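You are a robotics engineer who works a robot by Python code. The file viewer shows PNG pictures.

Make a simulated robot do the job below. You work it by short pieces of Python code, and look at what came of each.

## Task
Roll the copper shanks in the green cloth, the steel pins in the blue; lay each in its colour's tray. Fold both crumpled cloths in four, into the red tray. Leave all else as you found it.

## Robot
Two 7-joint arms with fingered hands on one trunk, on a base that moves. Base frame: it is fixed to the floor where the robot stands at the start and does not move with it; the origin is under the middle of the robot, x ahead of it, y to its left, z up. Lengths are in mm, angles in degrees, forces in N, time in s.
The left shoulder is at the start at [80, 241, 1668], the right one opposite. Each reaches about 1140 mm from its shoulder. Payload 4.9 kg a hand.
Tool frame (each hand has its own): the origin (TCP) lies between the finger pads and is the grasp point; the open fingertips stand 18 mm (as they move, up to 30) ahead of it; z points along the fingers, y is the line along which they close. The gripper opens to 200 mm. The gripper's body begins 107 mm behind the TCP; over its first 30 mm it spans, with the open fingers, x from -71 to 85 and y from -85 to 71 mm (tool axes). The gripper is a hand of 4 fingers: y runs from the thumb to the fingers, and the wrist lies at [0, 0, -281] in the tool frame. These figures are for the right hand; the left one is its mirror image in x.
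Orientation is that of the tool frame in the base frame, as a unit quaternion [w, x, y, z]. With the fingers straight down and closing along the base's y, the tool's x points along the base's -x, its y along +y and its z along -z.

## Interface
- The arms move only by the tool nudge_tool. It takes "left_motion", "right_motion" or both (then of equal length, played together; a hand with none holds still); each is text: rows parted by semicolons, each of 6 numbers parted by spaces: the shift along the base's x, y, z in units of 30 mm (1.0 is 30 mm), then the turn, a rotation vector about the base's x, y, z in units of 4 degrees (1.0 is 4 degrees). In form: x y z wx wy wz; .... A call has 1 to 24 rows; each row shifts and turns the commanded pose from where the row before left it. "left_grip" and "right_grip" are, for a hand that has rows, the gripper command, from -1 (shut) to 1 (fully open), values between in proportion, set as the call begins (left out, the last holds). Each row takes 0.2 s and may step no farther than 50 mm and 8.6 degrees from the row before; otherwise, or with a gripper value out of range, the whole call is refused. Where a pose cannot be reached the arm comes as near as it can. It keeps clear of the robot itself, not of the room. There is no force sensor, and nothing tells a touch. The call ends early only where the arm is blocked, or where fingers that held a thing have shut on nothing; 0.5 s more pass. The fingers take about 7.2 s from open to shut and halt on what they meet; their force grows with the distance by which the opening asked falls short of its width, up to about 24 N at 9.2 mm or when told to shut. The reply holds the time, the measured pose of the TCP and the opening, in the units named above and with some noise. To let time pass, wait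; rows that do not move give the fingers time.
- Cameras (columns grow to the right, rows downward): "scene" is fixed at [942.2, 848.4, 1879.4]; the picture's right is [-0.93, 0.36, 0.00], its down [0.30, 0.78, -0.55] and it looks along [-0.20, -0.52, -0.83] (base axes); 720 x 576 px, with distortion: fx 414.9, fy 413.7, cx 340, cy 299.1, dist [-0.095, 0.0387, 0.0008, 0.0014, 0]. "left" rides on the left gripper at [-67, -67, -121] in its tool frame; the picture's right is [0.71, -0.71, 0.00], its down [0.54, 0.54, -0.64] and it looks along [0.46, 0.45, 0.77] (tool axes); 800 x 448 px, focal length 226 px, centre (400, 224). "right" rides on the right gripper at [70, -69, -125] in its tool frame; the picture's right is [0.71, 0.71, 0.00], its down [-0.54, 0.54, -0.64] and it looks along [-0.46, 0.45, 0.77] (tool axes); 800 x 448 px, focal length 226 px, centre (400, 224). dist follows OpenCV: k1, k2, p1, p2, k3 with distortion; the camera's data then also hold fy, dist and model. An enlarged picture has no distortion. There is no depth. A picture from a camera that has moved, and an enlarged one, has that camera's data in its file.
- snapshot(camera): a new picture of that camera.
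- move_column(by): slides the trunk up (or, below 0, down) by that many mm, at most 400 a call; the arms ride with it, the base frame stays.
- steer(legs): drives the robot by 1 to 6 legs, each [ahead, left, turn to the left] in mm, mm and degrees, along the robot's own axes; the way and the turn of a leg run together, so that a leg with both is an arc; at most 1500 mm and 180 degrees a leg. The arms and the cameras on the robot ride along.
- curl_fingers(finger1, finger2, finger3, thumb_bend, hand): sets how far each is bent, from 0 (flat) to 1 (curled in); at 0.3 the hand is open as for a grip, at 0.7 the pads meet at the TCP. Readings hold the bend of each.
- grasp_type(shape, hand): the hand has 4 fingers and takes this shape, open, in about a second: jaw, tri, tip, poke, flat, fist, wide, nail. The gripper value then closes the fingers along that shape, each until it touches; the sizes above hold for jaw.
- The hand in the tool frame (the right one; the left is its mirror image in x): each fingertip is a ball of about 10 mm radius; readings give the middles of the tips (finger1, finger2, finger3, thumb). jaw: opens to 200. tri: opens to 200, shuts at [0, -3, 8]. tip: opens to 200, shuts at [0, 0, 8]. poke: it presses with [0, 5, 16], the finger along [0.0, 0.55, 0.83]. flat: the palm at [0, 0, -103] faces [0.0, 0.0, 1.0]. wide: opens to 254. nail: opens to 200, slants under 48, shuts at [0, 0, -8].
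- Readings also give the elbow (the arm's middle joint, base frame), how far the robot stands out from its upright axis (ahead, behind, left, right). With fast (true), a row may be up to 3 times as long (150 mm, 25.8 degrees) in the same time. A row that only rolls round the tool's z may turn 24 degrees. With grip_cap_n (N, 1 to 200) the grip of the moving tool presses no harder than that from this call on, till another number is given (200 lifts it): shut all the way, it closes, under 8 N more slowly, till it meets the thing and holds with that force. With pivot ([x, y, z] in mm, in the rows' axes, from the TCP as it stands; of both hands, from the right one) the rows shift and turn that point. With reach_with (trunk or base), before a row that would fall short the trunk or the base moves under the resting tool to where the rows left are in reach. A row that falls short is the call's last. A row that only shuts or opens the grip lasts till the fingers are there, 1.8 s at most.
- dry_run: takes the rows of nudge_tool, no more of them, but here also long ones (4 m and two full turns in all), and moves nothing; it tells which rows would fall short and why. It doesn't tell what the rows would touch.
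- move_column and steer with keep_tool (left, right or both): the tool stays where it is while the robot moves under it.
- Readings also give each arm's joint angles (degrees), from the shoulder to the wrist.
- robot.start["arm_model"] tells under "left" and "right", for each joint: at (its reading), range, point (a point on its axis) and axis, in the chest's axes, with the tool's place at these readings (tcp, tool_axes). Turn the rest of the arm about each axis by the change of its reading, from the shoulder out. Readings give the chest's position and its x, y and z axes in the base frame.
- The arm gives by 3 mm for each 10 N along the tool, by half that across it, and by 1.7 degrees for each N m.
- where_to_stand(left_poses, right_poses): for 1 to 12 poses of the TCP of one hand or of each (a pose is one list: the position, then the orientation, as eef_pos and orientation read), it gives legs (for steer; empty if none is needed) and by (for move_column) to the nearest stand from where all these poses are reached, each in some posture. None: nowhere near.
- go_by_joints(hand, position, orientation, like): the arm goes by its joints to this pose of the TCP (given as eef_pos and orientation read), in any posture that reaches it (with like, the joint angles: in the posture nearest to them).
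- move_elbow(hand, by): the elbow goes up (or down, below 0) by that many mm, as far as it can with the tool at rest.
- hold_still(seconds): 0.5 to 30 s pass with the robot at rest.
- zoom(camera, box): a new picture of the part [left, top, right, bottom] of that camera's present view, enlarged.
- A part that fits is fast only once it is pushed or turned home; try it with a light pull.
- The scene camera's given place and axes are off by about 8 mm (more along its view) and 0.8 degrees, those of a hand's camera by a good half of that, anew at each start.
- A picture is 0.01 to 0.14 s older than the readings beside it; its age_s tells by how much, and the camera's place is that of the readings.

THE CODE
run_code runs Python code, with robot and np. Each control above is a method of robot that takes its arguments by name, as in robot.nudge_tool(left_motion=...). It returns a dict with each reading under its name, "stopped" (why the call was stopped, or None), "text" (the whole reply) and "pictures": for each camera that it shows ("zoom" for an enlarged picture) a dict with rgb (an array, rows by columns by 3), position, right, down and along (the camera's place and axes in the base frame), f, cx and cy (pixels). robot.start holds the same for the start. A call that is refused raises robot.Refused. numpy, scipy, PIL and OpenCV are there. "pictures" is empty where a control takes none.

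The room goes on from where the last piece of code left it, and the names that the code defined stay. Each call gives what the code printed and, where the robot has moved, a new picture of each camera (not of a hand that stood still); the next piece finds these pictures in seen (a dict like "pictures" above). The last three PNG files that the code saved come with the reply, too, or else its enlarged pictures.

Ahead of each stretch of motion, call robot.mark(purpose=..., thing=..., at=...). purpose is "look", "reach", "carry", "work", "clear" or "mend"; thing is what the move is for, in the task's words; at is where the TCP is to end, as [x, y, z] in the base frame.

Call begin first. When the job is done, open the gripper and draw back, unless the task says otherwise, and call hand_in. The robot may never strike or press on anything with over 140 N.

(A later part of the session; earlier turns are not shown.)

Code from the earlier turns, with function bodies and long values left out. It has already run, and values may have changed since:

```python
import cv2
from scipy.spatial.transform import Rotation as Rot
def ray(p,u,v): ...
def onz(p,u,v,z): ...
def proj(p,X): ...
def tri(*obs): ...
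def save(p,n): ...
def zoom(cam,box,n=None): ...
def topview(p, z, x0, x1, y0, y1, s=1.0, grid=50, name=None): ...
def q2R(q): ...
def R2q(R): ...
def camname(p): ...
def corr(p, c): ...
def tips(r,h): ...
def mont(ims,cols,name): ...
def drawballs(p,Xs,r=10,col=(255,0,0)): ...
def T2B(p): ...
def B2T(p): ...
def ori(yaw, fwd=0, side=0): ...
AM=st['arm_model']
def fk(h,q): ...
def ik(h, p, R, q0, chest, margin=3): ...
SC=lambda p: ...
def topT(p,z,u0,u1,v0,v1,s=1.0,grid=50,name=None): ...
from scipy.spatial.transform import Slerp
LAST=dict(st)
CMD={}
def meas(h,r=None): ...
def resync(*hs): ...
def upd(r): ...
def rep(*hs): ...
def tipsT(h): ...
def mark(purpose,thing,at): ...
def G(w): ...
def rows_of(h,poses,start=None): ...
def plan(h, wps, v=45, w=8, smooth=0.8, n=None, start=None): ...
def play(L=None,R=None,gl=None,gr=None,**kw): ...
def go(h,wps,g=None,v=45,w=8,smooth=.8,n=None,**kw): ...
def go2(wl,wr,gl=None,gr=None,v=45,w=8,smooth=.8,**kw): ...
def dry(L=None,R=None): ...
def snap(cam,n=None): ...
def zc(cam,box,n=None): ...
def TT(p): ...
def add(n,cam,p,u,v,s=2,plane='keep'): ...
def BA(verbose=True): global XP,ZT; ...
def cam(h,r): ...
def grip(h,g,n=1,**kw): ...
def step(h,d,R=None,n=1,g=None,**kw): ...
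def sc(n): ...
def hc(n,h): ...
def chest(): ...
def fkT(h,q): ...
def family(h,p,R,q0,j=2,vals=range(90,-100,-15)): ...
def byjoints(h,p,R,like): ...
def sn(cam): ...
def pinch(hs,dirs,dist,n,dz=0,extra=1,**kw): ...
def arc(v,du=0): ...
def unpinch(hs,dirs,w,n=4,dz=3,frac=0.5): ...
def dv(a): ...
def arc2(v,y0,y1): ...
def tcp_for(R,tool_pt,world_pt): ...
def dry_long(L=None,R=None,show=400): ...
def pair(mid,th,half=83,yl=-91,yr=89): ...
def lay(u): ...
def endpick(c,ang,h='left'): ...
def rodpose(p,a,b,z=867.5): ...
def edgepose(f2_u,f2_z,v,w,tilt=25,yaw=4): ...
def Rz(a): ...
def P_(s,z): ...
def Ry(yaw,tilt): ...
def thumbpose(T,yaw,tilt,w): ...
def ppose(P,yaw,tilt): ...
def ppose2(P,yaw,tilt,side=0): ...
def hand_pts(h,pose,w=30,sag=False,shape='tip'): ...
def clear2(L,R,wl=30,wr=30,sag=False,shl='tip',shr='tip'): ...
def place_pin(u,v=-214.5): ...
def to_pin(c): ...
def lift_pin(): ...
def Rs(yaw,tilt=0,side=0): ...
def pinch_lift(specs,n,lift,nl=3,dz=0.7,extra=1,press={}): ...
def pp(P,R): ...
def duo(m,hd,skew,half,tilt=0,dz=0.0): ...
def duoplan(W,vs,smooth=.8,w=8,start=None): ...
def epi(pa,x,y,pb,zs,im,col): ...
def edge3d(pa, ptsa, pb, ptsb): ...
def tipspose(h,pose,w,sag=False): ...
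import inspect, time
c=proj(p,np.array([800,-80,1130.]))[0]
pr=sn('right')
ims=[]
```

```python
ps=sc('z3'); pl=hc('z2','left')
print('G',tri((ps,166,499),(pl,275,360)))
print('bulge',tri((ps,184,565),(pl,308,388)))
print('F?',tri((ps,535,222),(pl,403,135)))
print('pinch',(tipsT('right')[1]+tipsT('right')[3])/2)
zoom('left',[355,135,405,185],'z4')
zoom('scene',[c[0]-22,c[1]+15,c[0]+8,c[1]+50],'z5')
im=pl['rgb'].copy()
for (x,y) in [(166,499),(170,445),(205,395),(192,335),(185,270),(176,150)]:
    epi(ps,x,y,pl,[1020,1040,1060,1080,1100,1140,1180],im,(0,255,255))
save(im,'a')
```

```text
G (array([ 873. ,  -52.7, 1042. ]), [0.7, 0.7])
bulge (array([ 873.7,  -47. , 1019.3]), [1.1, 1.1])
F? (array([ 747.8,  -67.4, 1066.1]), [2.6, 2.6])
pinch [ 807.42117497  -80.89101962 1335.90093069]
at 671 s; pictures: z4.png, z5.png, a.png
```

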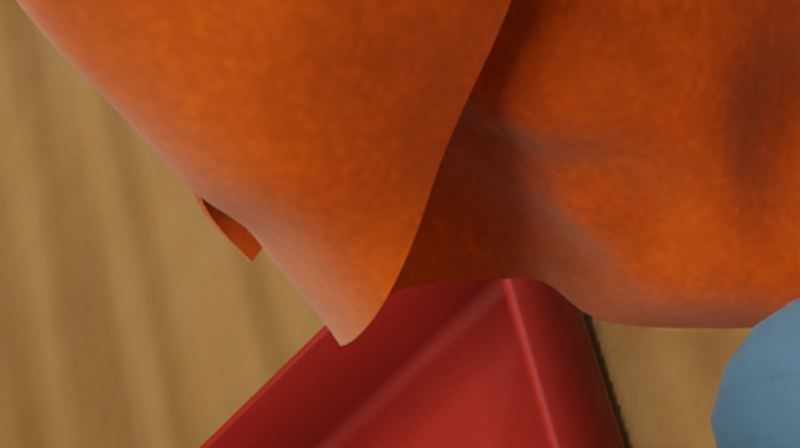

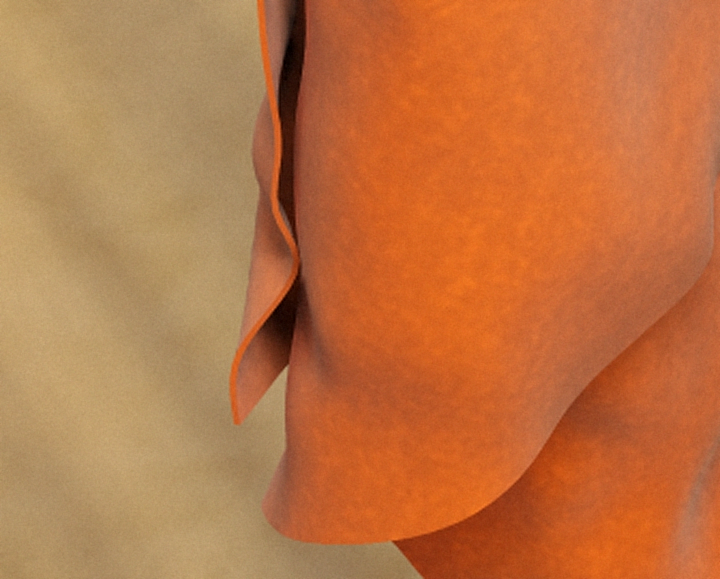

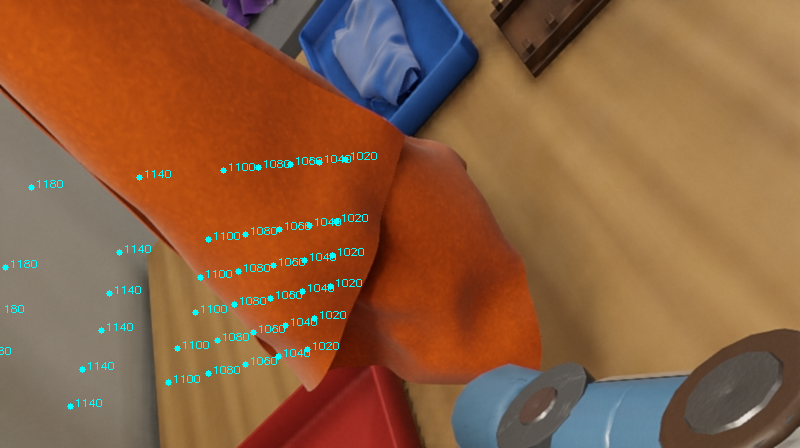

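```python
pr=sn('right')
print(proj(pr,np.array([[748,-67,1066],[873,-53,1042.],[800,-60,915]])))
zoom('right',[250,0,420,110],'z6')
zoom('scene',[c[0]+0,c[1]-5,c[0]+40,c[1]+35],'z7')
zoom('left',[385,80,425,115],'z8')
```

```text
[[303.82251147  -6.04559518]
 [385.16403342  59.82108165]
 [329.7424759   -7.13462152]]
at 671 s; pictures: z6.png, z7.png, z8.png
```

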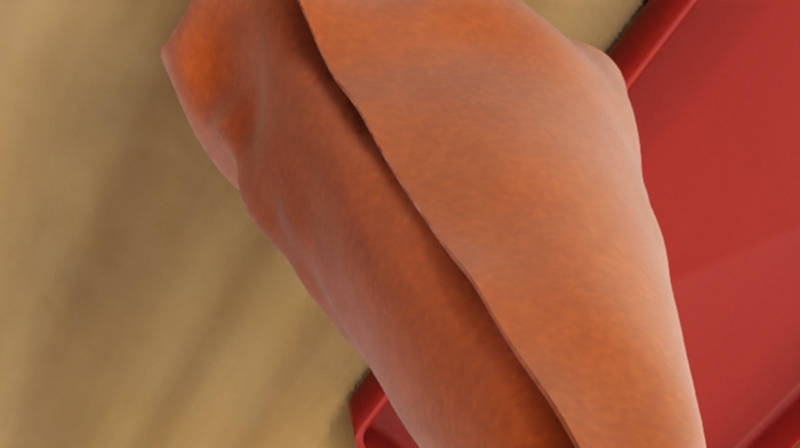

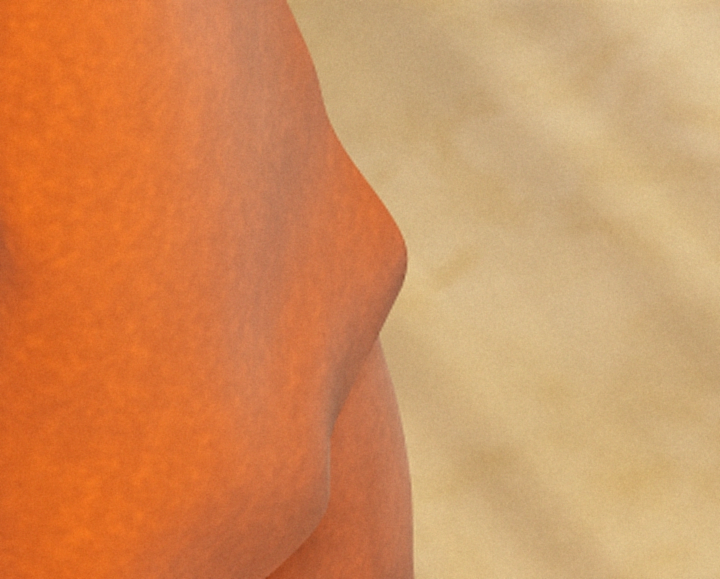

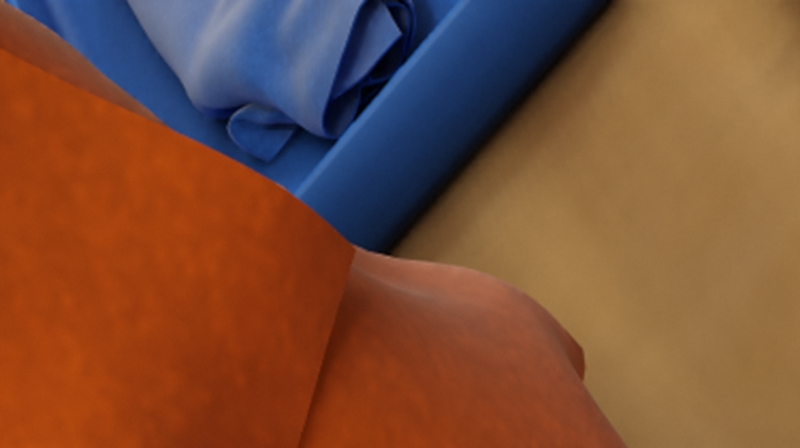

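```python
p7=sc('z7');p8=hc('z8','left');p6=hc('z6','right')
print('F',tri((p7,406,262),(p8,357,248)))
print('edge1 (right px -> left)')
edge3d(p6,[(300,2),(316,45),(335,82),(370,130),(420,212),(470,280),(530,372),(578,445)],pl,[(403,135),(385,120),(355,103),(310,80),(260,50),(200,12),(180,0)])
print('bottom edge (left px -> scene)')
edge3d(pl,[(403,135),(395,165),(385,200),(379,235),(375,262),(360,295),(345,330),(330,370),(312,390)],ps,[(535,222),(520,270),(490,320),(483,360),(480,398),(440,440),(400,475),(365,520),(335,555),(280,576),(220,578),(184,565)])
print('rear bulge',tri((p6,162,52),(p8,584,372)))
print(pl['position'],p6['position'],ps['position'])
```

```text
F (array([ 747.4,  -68.2, 1064.3]), [2.4, 2.4])
edge1 (right px -> left)
(300, 2) [368. 110.] (array([ 752.2,  -64.1, 1085. ]), [0.0, 0.0])
(316, 45) [338.  94.] (array([ 756.7,  -66.6, 1098.5]), [0.0, 0.0])
(335, 82) [306.  78.] (array([ 760.9,  -67.4, 1112.6]), [0.0, 0.0])
(370, 130) [252.  45.] (array([ 766. ,  -65.5, 1137.4]), [0.1, 0.1])
(420, 212) [180.   0.] (array([ 773.6,  -65.8, 1167.2]), [1.4, 1.4])
(470, 280) [180.   0.] (array([ 781.9,  -69.4, 1169. ]), [9.4, 9.4])
(530, 372) [180.   0.] (array([ 793.1,  -75.1, 1173.2]), [20.6, 20.6])
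(578, 445) [181.   0.] (array([ 801.9,  -78.8, 1178.5]), [30.5, 30.5])
bottom edge (left px -> scene)
(403, 135) [529. 241.] (array([ 749.5,  -66.1, 1064.5]), [0.1, 0.1])
(395, 165) [515. 278.] (array([ 759.4,  -57. , 1062.6]), [0.2, 0.2])
(385, 200) [489. 324.] (array([ 772.2,  -49.2, 1058.6]), [0.0, 0.0])
(379, 235) [482. 376.] (array([ 782.5,  -35.4, 1056.4]), [0.1, 0.1])
(375, 262) [465. 413.] (array([ 791.4,  -29.4, 1052. ]), [0.0, 0.0])
(360, 295) [423. 455.] (array([ 807. ,  -25.7, 1047.9]), [0.0, 0.0])
(345, 330) [380. 501.] (array([ 823.6,  -20.8, 1043.5]), [0.0, 0.0])
(330, 370) [328. 558.] (array([ 843.1,  -15.6, 1037. ]), [0.1, 0.1])
(312, 390) [223. 578.] (array([ 867.4,  -34.3, 1024.1]), [0.3, 0.3])
rear bulge (array([ 744.4, -117.1,  999.3]), [1.6, 1.6])
[ 695.17871424  294.21326458 1240.34942493] [ 689.77377757  -15.28160212 1426.22029069] [1095.67346245  632.6863454  1868.23785617]
at 671 s; pictures: none, as the robot has not moved
```

```python
P=np.array([763,-57,1076.5]); a=np.array([np.cos(np.radians(37)),np.sin(np.radians(37)),0]); nrm=np.array([-a[1],a[0],0])
wop=36
for az,dn in [(0,0),(0,10),(-10,5),(10,5)]:
    Rl=Rs(90+az,0,-90+dn)
    Th=P-nrm*14
    pf=tcp_for(Rl,(0,-(wop/2+10),8),Th)
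    so=pf-a*55
    L=plan('left',[((680,70,1105),Rs(45+az/2,0,-80+dn/2)),(so+np.array([-18,5,3]),Rl,38),(so,Rl,20)],v=40,w=8,smooth=0.9)
    r=robot.dry_run(left_motion=rows_of('left',L+[(pf,Rl)]))
    print(az,dn,len(L),pf.round(),so.round(),r['text'][:300])
print(robot.start['arm_model']['left'] if False else [j['range'] for j in robot.start['arm_model']['left']['joints']] if 'joints' in robot.start['arm_model']['left'] else robot.start['arm_model']['left'].keys())
```

```text
0 0 15 [ 763.  -40. 1076.] [ 720.  -73. 1076.] every row is in reach
left fingertips at the last pose, as now bent (base frame): [[743.0, 109.0, 1223.0], [758.0, 142.0, 1077.0], [743.0, 110.0, 932.0], [770.0, 84.0, 1077.0]]
0 10 15 [ 764.  -40. 1078.] [ 720.  -73. 1078.] every row is in reach
left fingertips at the last pose, as now bent (base frame): [[769.0, 114.0, 1225.0], [758.0, 142.0, 1077.0], [719.0, 105.0, 938.0], [769.0, 84.0, 1077.0]]
-10 5 13 [ 768.  -39. 1077.] [ 725.  -72. 1077.] every row is in reach
left fingertips at the last pose, as now bent (base frame): [[760.0, 114.0, 1224.0], [767.0, 143.0, 1077.0], [735.0, 114.0, 935.0], [769.0, 84.0, 1077.0]]
10 5 16 [ 759.  -42. 1077.] [ 715.  -75. 1077.] every row is in reach
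left fingertips at the last pose, as now bent (base frame): [[752.0, 109.0, 1224.0], [748.0, 139.0, 1077.0], [728.0, 100.0, 935.0], [770.0, 84.0, 1077.0]]
dict_keys(['at', 'range', 'point', 'axis', 'slides', 'tcp', 'tool_axes'])
at 671 s; pictures: scene
```

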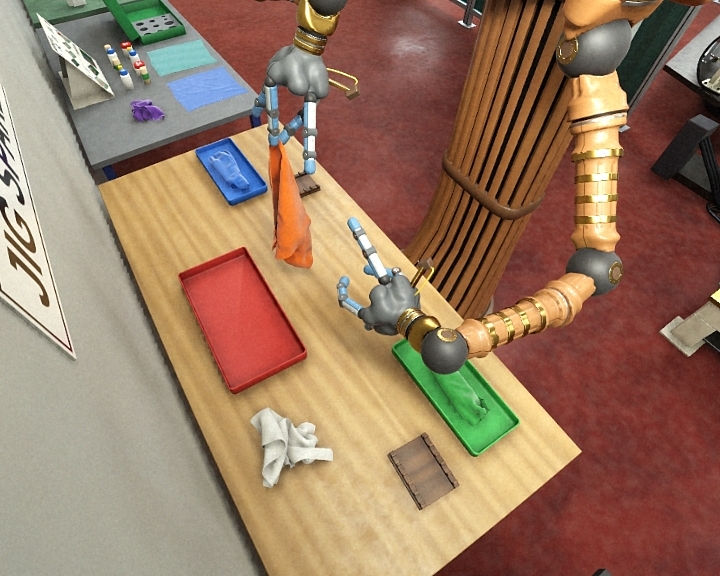

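```python
az,dn=0,0
Rl=Rs(90+az,0,-90+dn); Th=P-nrm*14; pf=tcp_for(Rl,(0,-(wop/2+10),8),Th); so=pf-a*58
L=plan('left',[((680,70,1105),Rs(45,0,-81)),(so+np.array([-20,5,3]),Rl,38),(so,Rl,20)],v=40,w=8,smooth=0.9)
mark('reach','orange cloth second corner',pf)
r=play(L,None,gl=G(wop))
rep('left','right')
pl=sn('left'); q=proj(pl,np.array([748,-67,1065.]))[0]; print(q)
zoom('left',[q[0]-110,q[1]-62,q[0]+110,q[1]+62],'z2')
zoom('scene',[c[0]-5,c[1]-10,c[0]+55,c[1]+40],'z3')
```

```text
left p [ 716.2  -77.3 1077.2] err [-0.9 -2.2  0.7] rot err [0.3 0.2 0.1] w 35.8 tip q [58, 30, -135, 114, 111, 82, -2]
   tips [[-145.6, 0.4, -12.6], [-0.5, 27.6, 7.8], [142.9, -0.3, -11.1], [1.3, -28.3, 7.9]] bend [0.0, 0.63, 0.0, 0.63]
right p [ 799.8  -82.2 1345. ] err [-0.2 -2.2  0. ] rot err [0.  0.1 0.1] w 0.0 tip q [29, 90, -77, 119, 70, -101, 85]
   tips [[126.8, -0.3, 2.2], [-0.4, 10.7, 13.9], [-115.4, 0.2, 5.8], [0.5, -4.4, 9.3]] bend [0.17, 0.65, 0.26, 0.7]
[400.18014661 205.73777368]
at 676 s; pictures: scene, left, z2.png, z3.png
```

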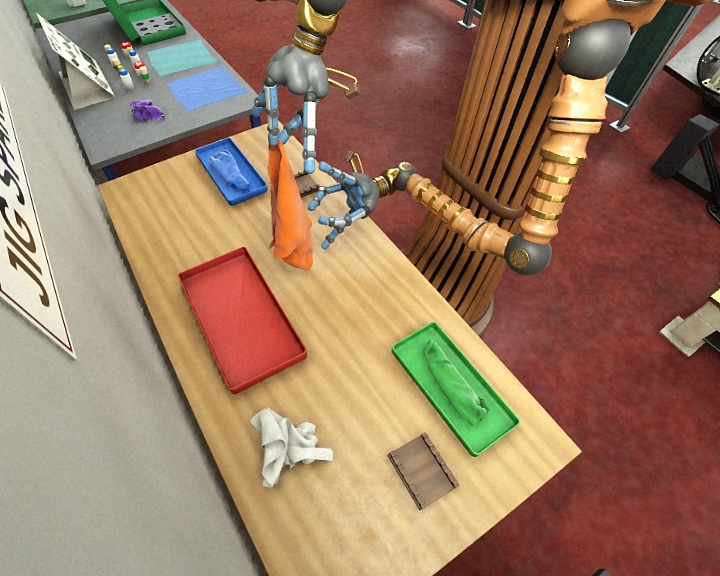

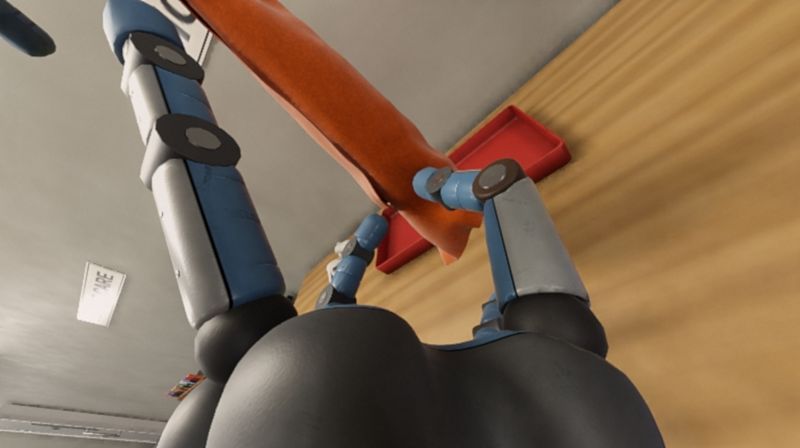

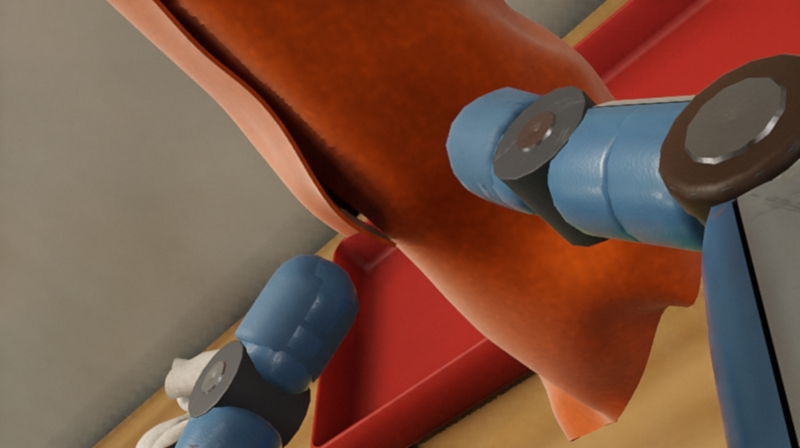

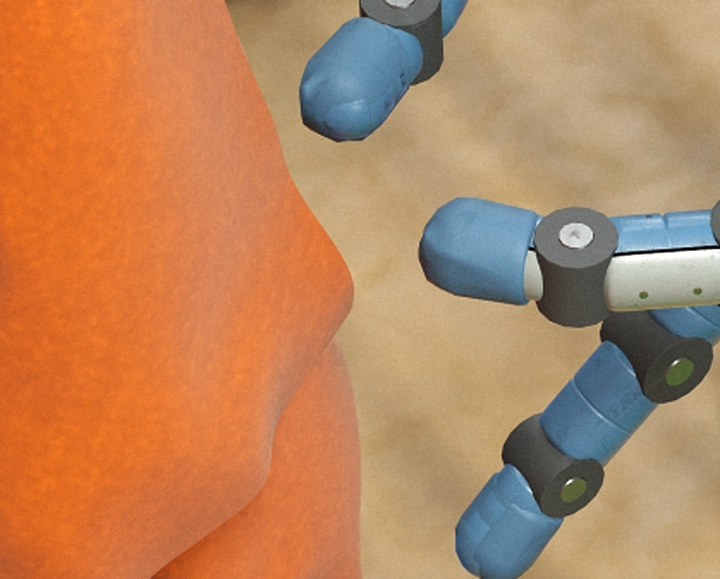

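```python
pl2=hc('z2','left'); ps=sc('z3')
print('F',tri((pl2,395,243),(ps,352,298)), tri((pl2,395,243),(p8,357,248)))
zoom('right',[250,0,420,110],'z6'); p6=hc('z6','right')
print('edge1')
edge3d(p6,[(300,2),(316,45),(335,82),(370,130)],pl2,[(395,243),(360,222),(330,200),(300,160),(270,112),(225,70),(180,28),(155,0)])
ims=[]
for zz in (1076,1090):
  for p_ in (pl2,ps,p6):
    im=topview(p_,zz,700,830,-140,-10,s=3,grid=10)
    ims.append(im)
mont(ims,3,'m')
zoom('left',[365,170,435,230],'z9')
```

```text
F (array([ 747.1,  -62.6, 1062.6]), [0.4, 0.4]) (array([ 747.8,  -63.3, 1063.7]), [1.1, 1.1])
edge1
(300, 2) [295. 152.] (array([ 750. ,  -63.9, 1096.9]), [0.0, 0.0])
(316, 45) [257. 100.] (array([ 754.2,  -66.2, 1110.9]), [0.0, 0.0])
(335, 82) [194.  41.] (array([ 757.1,  -66.2, 1129.3]), [0.0, 0.0])
(370, 130) [155.   0.] (array([ 764.7,  -65.5, 1140.6]), [1.1, 1.1])
at 676 s; pictures: z6.png, m.png, z9.png
```

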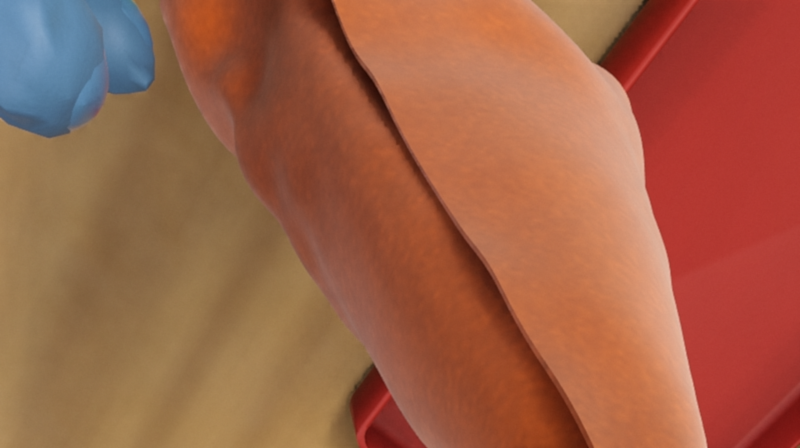

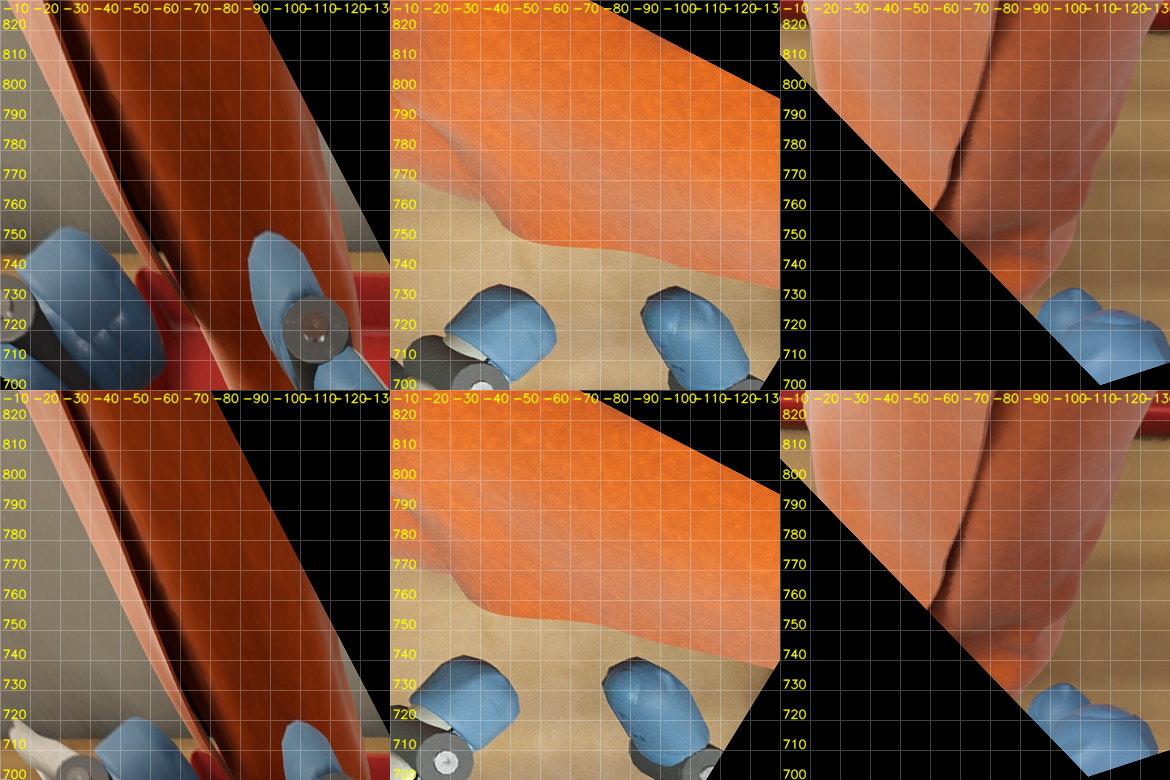

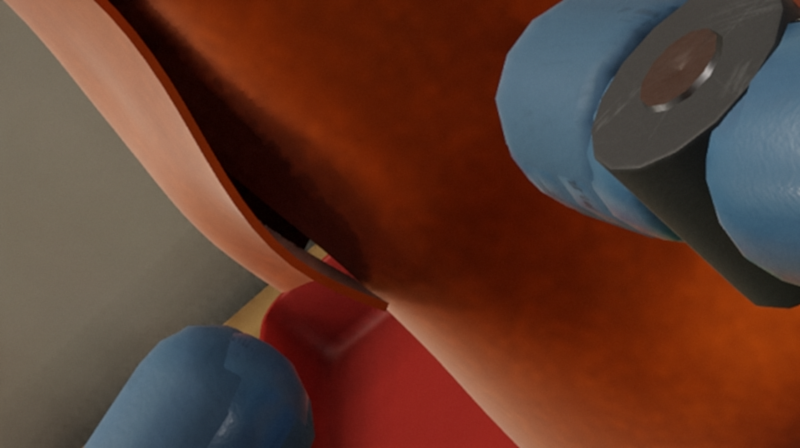

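```python
wop=24; err=meas('left')[0]-CMD['left'][0]; print(err)
def tp(T): return tcp_for(Rl,(0,-(wop/2+10),8),T)-err
L=[(tp(np.array(x+(1076.,))),Rl) for x in [(730,-97),(739,-91),(749,-83),(757,-73),(761,-65),(763,-59)]]
print([l[0].round() for l in L], CMD['left'][0])
r=play(L,None,gl=G(wop))
rep('left'); print(tipsT('left'))
zoom('left',[330,160,490,250],'z2')
zoom('scene',[c[0]-5,c[1]-10,c[0]+55,c[1]+40],'z3')
zoom('right',[250,0,420,110],'z6')
```

```text
[-0.87250223 -2.18467129  0.7       ]
[array([ 723.,  -73., 1075.]), array([ 732.,  -67., 1075.]), array([ 742.,  -59., 1075.]), array([ 750.,  -49., 1075.]), array([ 754.,  -41., 1075.]), array([ 756.,  -35., 1075.])] [ 717.10455074  -75.08616848 1076.5       ]
left p [ 755.1  -37.2 1076.8] err [-0.7 -2.4  1.5] rot err [ 0.2  0.1 -0.2] w 22.6 tip q [61, 34, -134, 114, 114, 78, 1]
   tips [[-141.0, 0.2, -9.1], [0.1, 17.2, 6.3], [140.9, -0.2, -8.6], [0.1, -19.2, 7.2]] bend [0.0, 0.68, 0.0, 0.65]
[[ 746.19133376  -37.43705978 1217.81014528]
 [ 761.48851012  -20.06951514 1076.74372551]
 [ 746.3749122   -37.00460521  935.90980956]
 [ 762.27074753  -56.47207432 1076.63514511]]
at 679 s; pictures: scene, left, z2.png, z3.png, z6.png
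```

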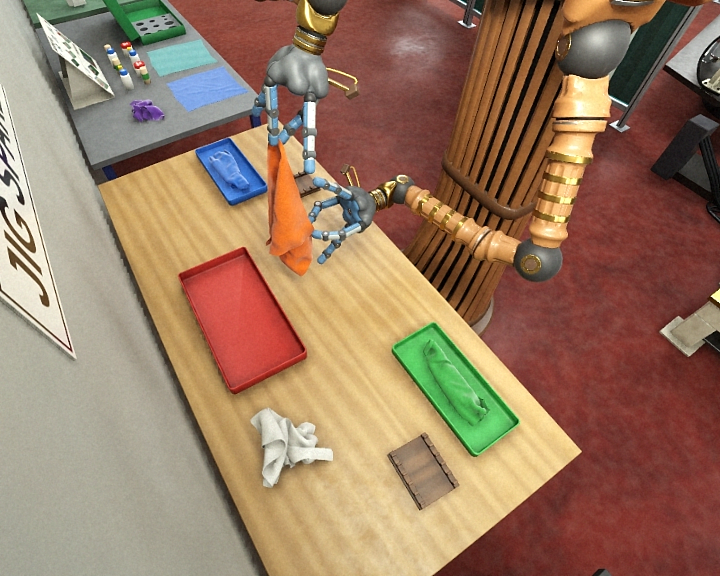

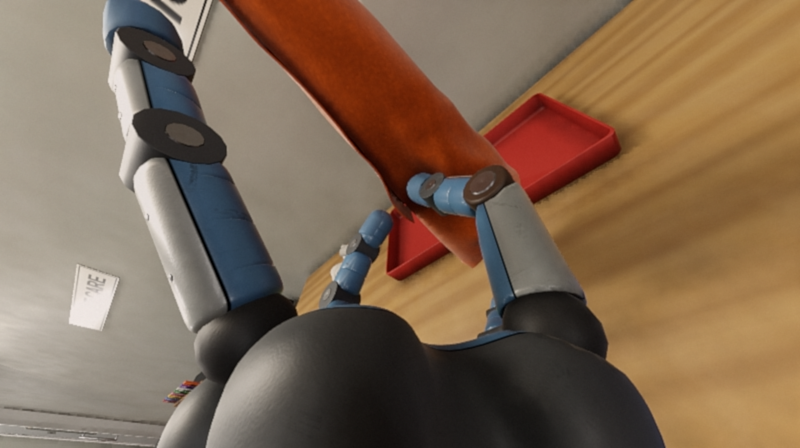

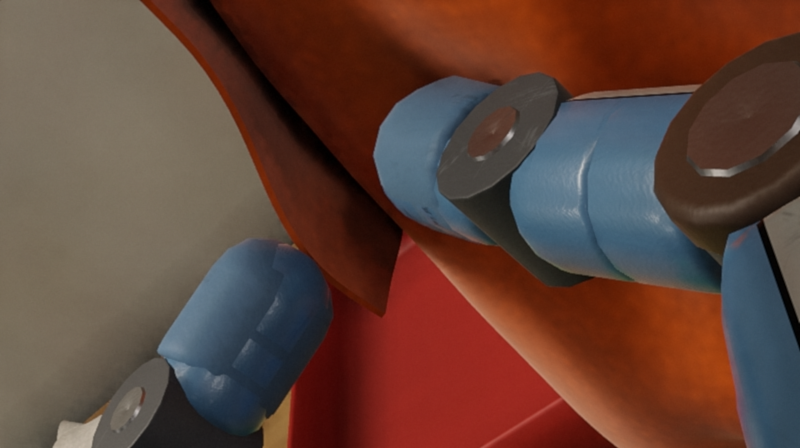

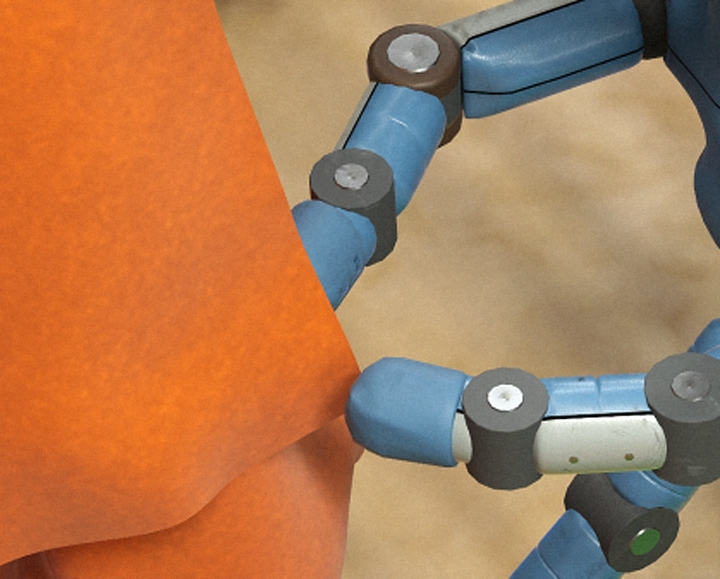

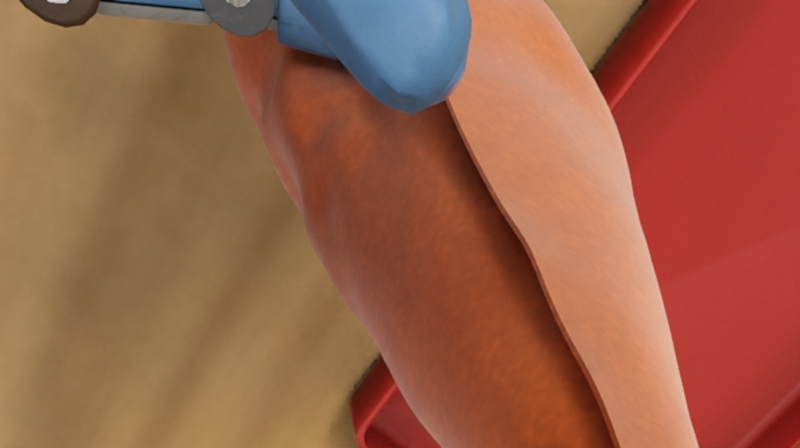

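```python
pl2=hc('z2','left'); ps=sc('z3')
print('F',tri((pl2,383,316),(ps,370,399)))
edge3d(pl2,[(330,285),(295,242),(262,180),(240,125),(205,65)],ps,[(370,399),(358,368),(325,290),(290,210),(250,100),(215,0)])
edge3d(pl2,[(392,275),(402,230)],ps,[(370,399),(348,413),(290,445),(240,475),(215,497)])
zoom('left',[330,160,490,250],'z2b')
zoom('scene',[c[0]-5,c[1]-10,c[0]+55,c[1]+40],'z3b')
```

```text
F (array([ 759.1,  -32.4, 1062.6]), [0.1, 0.1])
(330, 285) [365. 385.] (array([ 761.8,  -29.4, 1071.6]), [0.0, 0.0])
(295, 242) [354. 358.] (array([ 763.6,  -30.6, 1080.5]), [0.1, 0.1])
(262, 180) [335. 315.] (array([ 765.1,  -34.8, 1091.4]), [0.0, 0.0])
(240, 125) [319. 277.] (array([ 766.1,  -39.3, 1099.9]), [0.0, 0.0])
(205, 65) [304. 241.] (array([ 767.8,  -42.4, 1109.4]), [0.0, 0.0])
(392, 275) [322. 427.] (array([ 771.8,  -32.7, 1060.2]), [0.0, 0.0])
(402, 230) [262. 462.] (array([ 787.4,  -33.1, 1057.3]), [0.0, 0.0])
at 680 s; pictures: z2b.png, z3b.png
```

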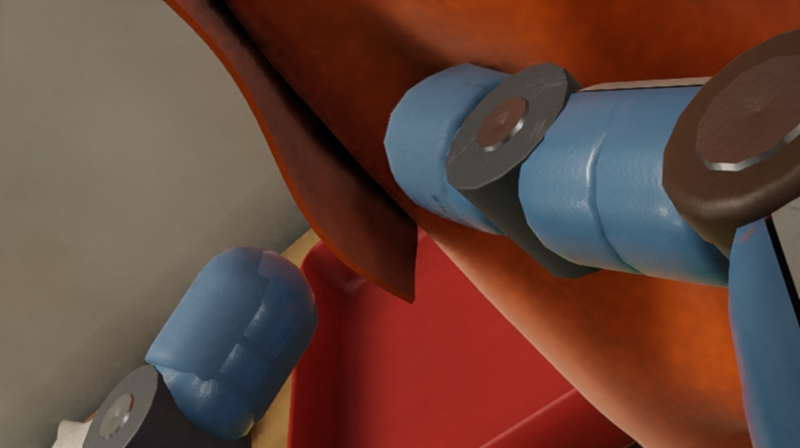

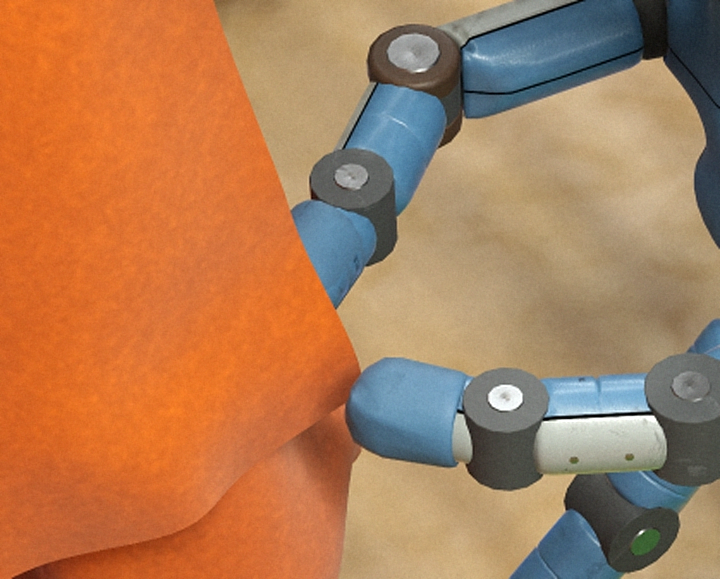

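```python
p0=CMD['left'][0]
L=[(p0+np.array([a_,b_,-0.5]),Rl) for a_,b_ in [(6,4),(12,7),(15,8),(16,8),(16,8),(16,8),(16,8)]]
r=play(L,None,gl=-1,grip_cap_n=8)
rep('left','right'); print(tipsT('left'))
zoom('left',[340,160,480,240],'z2')
zoom('scene',[c[0]-5,c[1]-5,c[0]+55,c[1]+45],'z3')
```

```text
left p [ 771.6  -28.6 1076. ] err [-0.3 -1.8  1.2] rot err [ 0.3  0.2 -0.1] w 0.0 tip q [61, 35, -132, 113, 115, 76, 1]
   tips [[-120.9, 0.0, 2.7], [-1.3, 5.9, 10.8], [120.4, -0.2, 4.5], [-0.3, -9.0, 11.2]] bend [0.22, 0.67, 0.23, 0.7]
right p [ 799.6  -82.3 1345.1] err [-0.4 -2.3  0.1] rot err [0.  0.1 0.1] w 0.0 tip q [29, 90, -77, 119, 70, -101, 85]
   tips [[126.8, -0.3, 2.2], [-0.4, 10.7, 13.9], [-115.4, 0.2, 5.8], [0.5, -4.4, 9.3]] bend [0.17, 0.65, 0.26, 0.7]
[[ 774.76228356  -29.13877349 1196.88756639]
 [ 782.41970888  -22.69718955 1077.28635472]
 [ 775.64728429  -28.21951943  955.58414382]
 [ 782.78857618  -37.59307861 1076.21564194]]
at 683 s; pictures: scene, left, z2.png, z3.png
```

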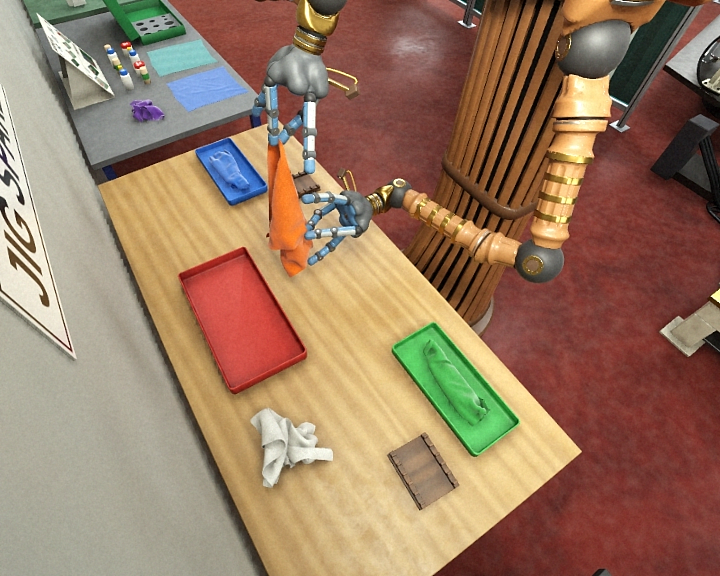

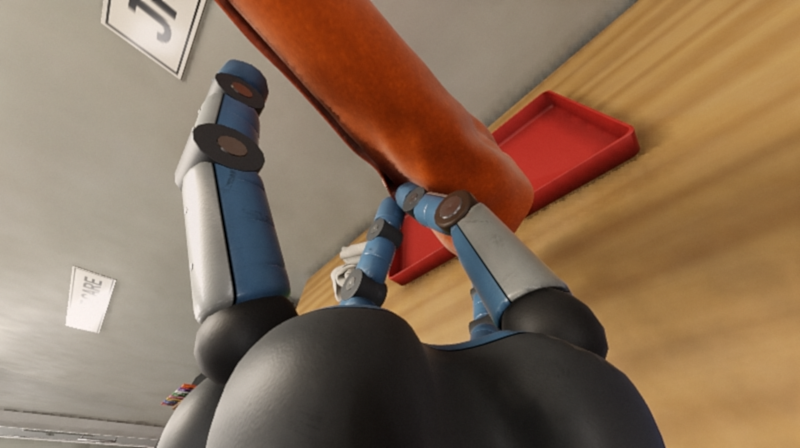

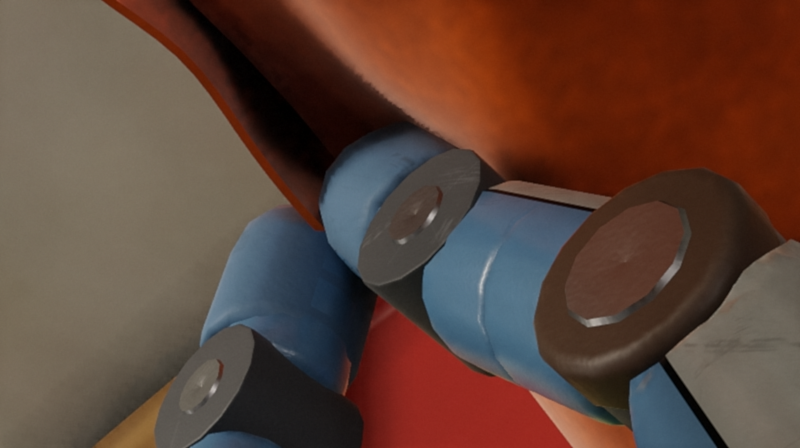

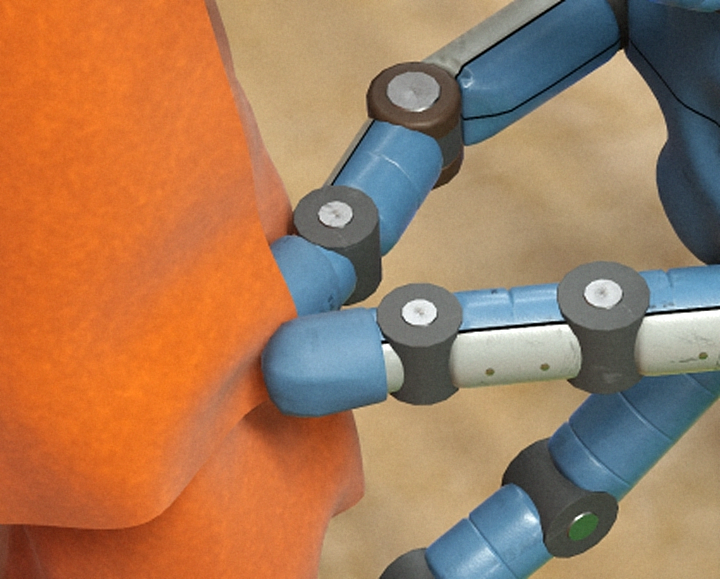

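```python
zoom('left',[375,175,425,225],'z2'); zoom('scene',[c[0]+5,c[1]+10,c[0]+40,c[1]+38],'z3')
pl2=hc('z2','left'); ps=sc('z3'); T=tipsT('left'); C=(T[1]+T[3])/2
im=drawballs(pl2,[T[1],T[3]]); im2=drawballs(ps,[T[1],T[3]])
for p_,i_ in((pl2,im),(ps,im2)):
    for du in (0,-5,-10):
        q=proj(p_,C+[du,0,0])[0]; cv2.circle(i_,(int(q[0]),int(q[1])),3,(0,255,0) if du==0 else (255,255,0),-1)
save(im,'a');save(im2,'b'); zoom('right',[270,0,400,73],'z6')
```

```text
at 685 s; pictures: a.png, b.png, z6.png
```

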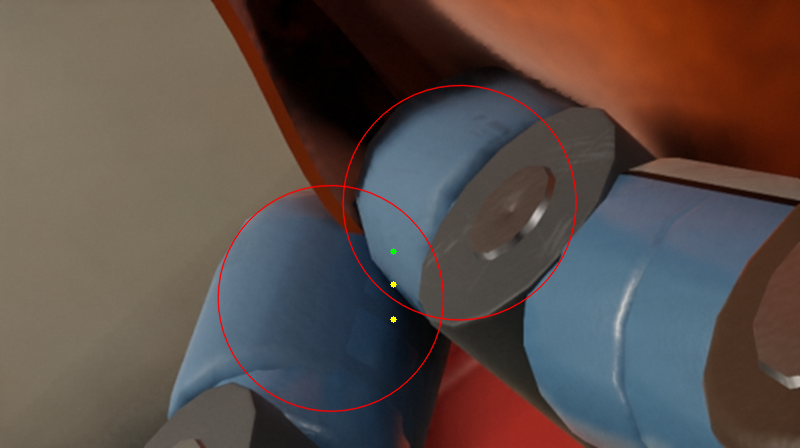

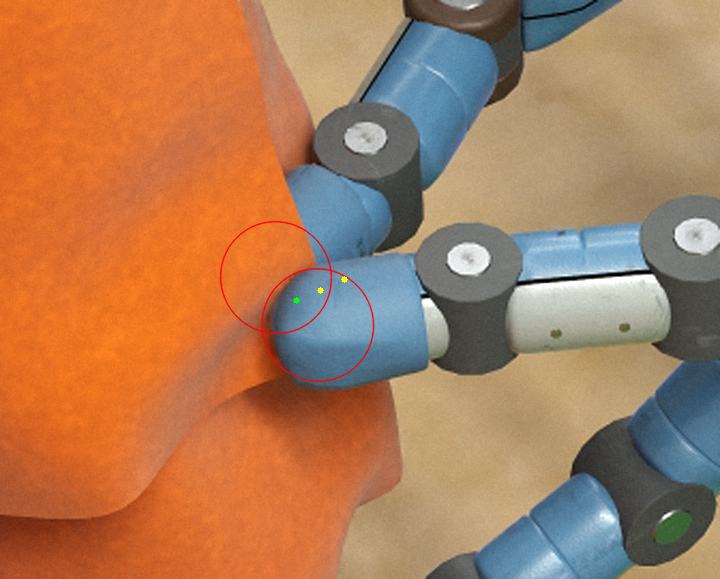

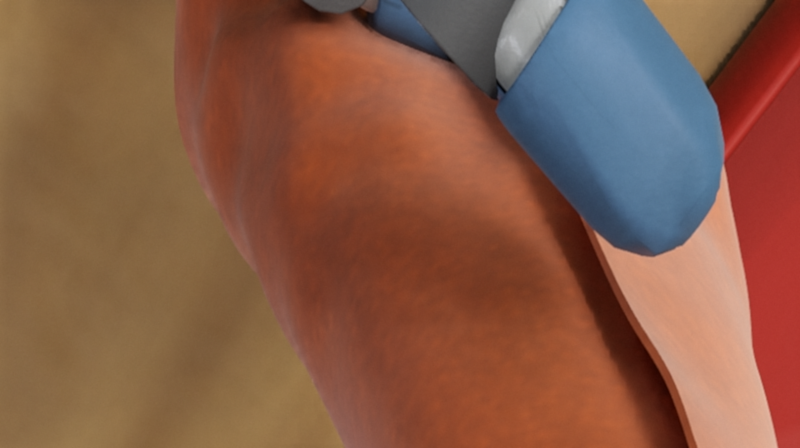

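```python
edge3d(pl2,[(218,0),(262,90),(300,170),(338,226)],ps,[(240,0),(265,110),(285,175),(317,255),(335,300)])
print(C)
print(onz(ps,275,380,1061),onz(ps,220,405,1060))
```

```text
(218, 0) [278. 153.] (array([ 779.2,  -39. , 1104.8]), [0.0, 0.0])
(262, 90) [292. 193.] (array([ 778.7,  -35.8, 1097.2]), [0.0, 0.0])
(300, 170) [307. 230.] (array([ 778. ,  -32.7, 1090.1]), [0.0, 0.0])
(338, 226) [317. 255.] (array([ 777.1,  -31.4, 1084.5]), [0.0, 0.0])
[ 782.60414253  -30.14513408 1076.75099833]
[ 789.17920149  -28.47835608 1061.        ] [ 800.25966869  -29.2711194  1060.        ]
at 685 s; pictures: none, as the robot has not moved
```

```python
print(AM['left']['range'],AM['right']['range']); print(chest())
print({k:v for k,v in LAST.items() if 'stand' in k or 'elbow' in k or 'column' in k or 'trunk' in k})
```

```text
[[-107.0, 107.0], [-66.0, 124.0], [-147.0, 147.0], [2.0, 147.0], [-164.0, 164.0], [-115.0, 115.0], [-172.0, 172.0]] [[-107.0, 107.0], [-66.0, 124.0], [-147.0, 147.0], [2.0, 147.0], [-164.0, 164.0], [-115.0, 115.0], [-172.0, 172.0]]
(np.float64(154.4785537044339), np.float64(-61.67914108826689), np.float64(1508.6), np.float64(-0.3288354058013144))
{'left_elbow': [290.0, 434.0, 1126.0], 'right_elbow': [722.0, -349.0, 1514.0], 'trunk travel left (down, up)': [-526.0, 314.0], 'stands out': [680.0, 300.0, 510.0, 500.0]}
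at 685 s; pictures: none, as the robot has not moved
```

```python
def pinchtool(h):
    t=np.array(LAST[h+'_fingertips']); return (t[1]+t[3])/2
PT={h:pinchtool(h) for h in('left','right')}; print(PT)
def pq(h,P,R): return (tcp_for(R,PT[h],P),R)
def pinchpt(h,pose): return pose[0]+pose[1]@PT[h]
PL0=pinchpt('left',CMD['left']);PR0=pinchpt('right',CMD['right']); print(PL0,PR0,np.linalg.norm(PL0-PR0))
hd=145; av=np.array([np.cos(np.radians(hd)),np.sin(np.radians(hd)),0]); sv=np.array([av[1],-av[0],0]); print(av,sv)
yawF=hd-90-20
M0=(PL0+PR0)/2; e0=(PL0-PR0)/np.linalg.norm(PL0-PR0); M1=np.array([625,-125,1200.])
def sl(a,b,t):
    w=np.arccos(np.clip(a@b,-1,1)); return (np.sin((1-t)*w)*a+np.sin(t*w)*b)/np.sin(w)
def rsl(A,B,t): return Slerp([0,1],Rot.from_matrix(np.array([A,B])))([t]).as_matrix()[0]
W=[]
for t,D in [(0.12,256),(0.3,250),(0.5,250),(0.7,252),(0.85,255),(1,259)]:
    e=sl(e0,av,t);M=M0+(M1-M0)*t
    W.append((pq('left',M+e*D/2,rsl(CMD['left'][1],Ry(yawF,0),t**1.25)),pq('right',M-e*D/2,rsl(CMD['right'][1],Ry(yawF,0),t))))
L,R_=duoplan(W,[30]*6,smooth=1.0,w=6.5)
print(len(L),clear2(L,R_,2,2,sag=True))
print([round(np.linalg.norm(pinchpt('left',l)-pinchpt('right',r))) for l,r in zip(L,R_)])
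# left inner finger against the edge line (tool frame of left)
for l,r in list(zip(L,R_))[::2]:
    e=l[1].T@(pinchpt('right',r)-pinchpt('left',l)); e/=np.linalg.norm(e); print((e*120).round(),end=' ')
print()
r=robot.dry_run(left_motion=rows_of('left',L),right_motion=rows_of('right',R_)); print(r['text'][:600])
```

```text
{'left': array([-0.8 , -1.55, 11.  ]), 'right': array([ 0.05,  3.15, 11.6 ])}
[ 782.87250223  -28.36532871 1075.6       ] [ 807.75724137  -79.95       1335.81807719] 266.44638532636276
[-0.81915204  0.57357644  0.        ] [0.57357644 0.81915204 0.        ]
18 [125, 121, 117, 111, 102, 93, 85, 76, 68, 61, 55, 51, 48, 47, 50, 55, 60, 61]
[263, 259, 256, 254, 252, 251, 250, 250, 250, 249, 249, 249, 250, 251, 253, 256, 258, 259]
[-117.  -24.   13.] [-117.  -20.   17.] [-117.  -15.   19.] [-118.  -10.   20.] [-119.   -3.   19.] [-119.    5.   17.] [-118.   15.   14.] [-116.   28.    8.] [-114.   39.    1.] 
left hand would fall short: row 8, 9, 10, 11, 12, 13, 14, 15, 16, 17, 18 (row 8: joint 4 at its end (1 is at the shoulder); short by 15.0 mm and 5.0 degrees; another posture of the arm reaches the last pose; with reach_with the robot looks for a place from which the rows are in reach)
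left fingertips at the last pose, as now bent (base frame): [[603.0, -25.0, 1204.0], [524.0, 58.0, 1201.0], [435.0, 134.0, 1206.0], [512.0, 48.0, 1202.0]]
right fingertips at the last pose, as now bent (base frame): [[662.0, 35.0, 1210.0], [762.0, -44.0, 1199.0], [838.0, -131.0, 1206.0], [751.0, -56.0, 1203.0]]
at 685 s; pictures: scene
```

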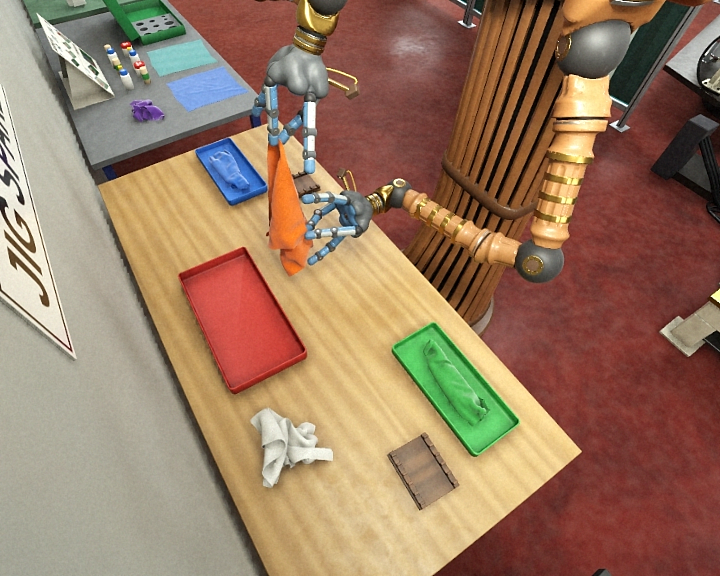

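```python
pts=np.array(AM['left']['point']); print(pts.round(), AM['left']['at'])
for q4 in (2,30,60,90,113,130,140,147):
    q=np.array([60,35,-130,q4,115,76,1.]); t,Rq,a3,a4=fk('left',q)
    wr=t+Rq@np.array([0,0,-281]); print(q4,round(np.linalg.norm(wr-pts[1])),end='; ')
print()
def curtainplan(hd,M1,D1=259,skew=-20,sp=30):
    av=np.array([np.cos(np.radians(hd)),np.sin(np.radians(hd)),0]); yawF=hd-90+skew
    W=[]
    for t,D in [(0.12,256),(0.3,250),(0.5,250),(0.7,252),(0.85,255),(1,D1)]:
        e=sl(e0,av,t);M=M0+(M1-M0)*t
        W.append((pq('left',M+e*D/2,rsl(CMD['left'][1],Ry(yawF,0),t**1.25)),pq('right',M-e*D/2,rsl(CMD['right'][1],Ry(yawF,0),t))))
    return duoplan(W,[sp]*6,smooth=1.0,w=6.5)
L,R_=curtainplan(135,np.array([760,45,1200.]))
print(len(L),clear2(L,R_,2,2,sag=True))
r=robot.dry_run(left_motion=rows_of('left',L),right_motion=rows_of('right',R_)); print(r['text'][:400])
```

```text
[[  73.  243.  110.]
 [  74.  243.    0.]
 [ 112.  250. -128.]
 [ 239.  280. -416.]
 [ 369.  322. -396.]
 [ 609.  403. -275.]
 [ 609.  403. -345.]] [11.06, 16.7, 6.97, 98.87, -2.07, -115.41, 71.3]
2 861; 30 852; 60 786; 90 667; 113 544; 130 439; 140 373; 147 325; 
19 [126, 122, 111, 101, 92, 83, 74, 67, 60, 54, 49, 46, 44, 45, 47, 51, 55, 59, 61]
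left hand would fall short: row 8, 9, 10, 11, 12, 13, 14, 15, 16, 17, 18, 19 (row 8: joint 5 at its end (1 is at the shoulder); short by 14.0 mm and 6.0 degrees; another posture of the arm reaches the last pose; with reach_with the robot looks for a place from which the rows are in reach)
left fingertips at the last pose, as now bent (base frame): [[697.0, 174.0, 1204.0], [633.0, 270.0, 1201.0], [
at 685 s; pictures: scene
```

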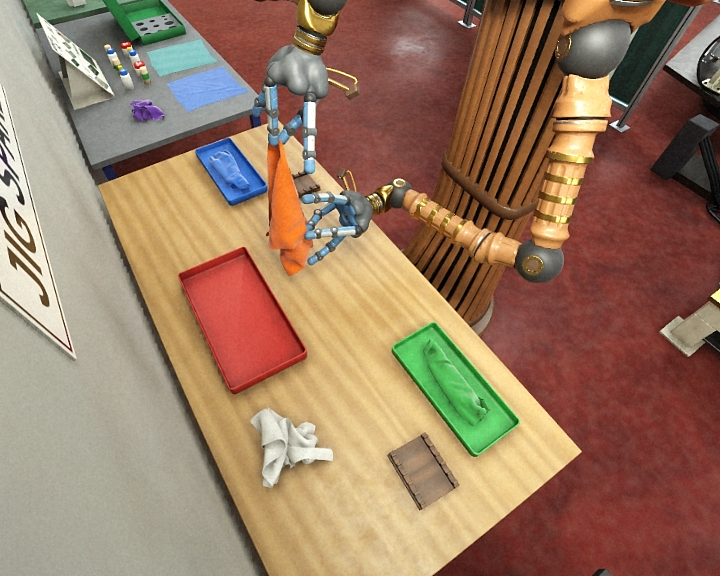

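```python
def dirv(az,el): 
    az,el=np.radians([az,el]); return np.array([np.cos(az)*np.cos(el),np.sin(az)*np.cos(el),np.sin(el)])
def curtain2(M1,keys,hd=45,skew=20,sp=30,w=7):
    av=dirv(hd,0); W=[]
    for t,D,Rl_ in keys:
        e=sl(e0,av,t);M=M0+(M1-M0)*t
        W.append((pq('left',M+e*D/2,Rl_),pq('right',M-e*D/2,rsl(CMD['right'][1],Ry(hd-90+skew,0),t))))
    return duoplan(W,[sp]*len(W),smooth=1.0,w=w)
M1=np.array([757,-117,1200.])
keys=[(0.10,257,Rs(60,0,-87)),(0.22,252,Rs(28,0,-79)),(0.38,250,Rs(2,0,-66)),(0.58,250,Rs(-15,0,-45)),(0.8,253,Rs(-23,0,-21)),(1,259,Rs(-25,0,0))]
L,R_=curtain2(M1,keys)
print(len(L),clear2(L,R_,2,2,sag=True))
print([round(np.linalg.norm(pinchpt('left',l)-pinchpt('right',r))) for l,r in zip(L,R_)])
for l,r in list(zip(L,R_))[::2]:
    e=l[1].T@(pinchpt('right',r)-pinchpt('left',l)); e/=np.linalg.norm(e); print((e*120).round(),end=' ')
print()
if len(L)<=24:
    r=robot.dry_run(left_motion=rows_of('left',L),right_motion=rows_of('right',R_)); print(r['text'][:400])
else: dry_long(L,R_)
```

```text
26 [128, 127, 126, 121, 116, 110, 105, 100, 96, 92, 89, 87, 85, 83, 81, 78, 76, 73, 71, 69, 68, 68, 68, 69, 69, 70]
[265, 263, 261, 259, 256, 255, 253, 252, 252, 251, 251, 251, 251, 252, 252, 252, 253, 254, 255, 255, 256, 257, 257, 257, 257, 259]
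[-117.  -25.   10.] [-117.  -27.    9.] [-115.  -33.    8.] [-113.  -40.    9.] [-109.  -47.   13.] [-107.  -51.   20.] [-105.  -52.   26.] [-105.  -49.   31.] [-107.  -45.   30.] [-109.  -42.   27.] [-111.  -40.   20.] [-113.  -40.   10.] [-113.  -41.    1.] 
Traceback (most recent call last):
  File "code205", line 20, in <module>
    else: dry_long(L,R_)
          ~~~~~~~~^^^^^^
  File "code52", line 8, in dry_long
    r=robot.dry_run(**args);print(r['text'][:show]);return r
Refused: the rows must be a list of 1 to 24 entries
at 685 s; pictures: none, as the robot has not moved
```

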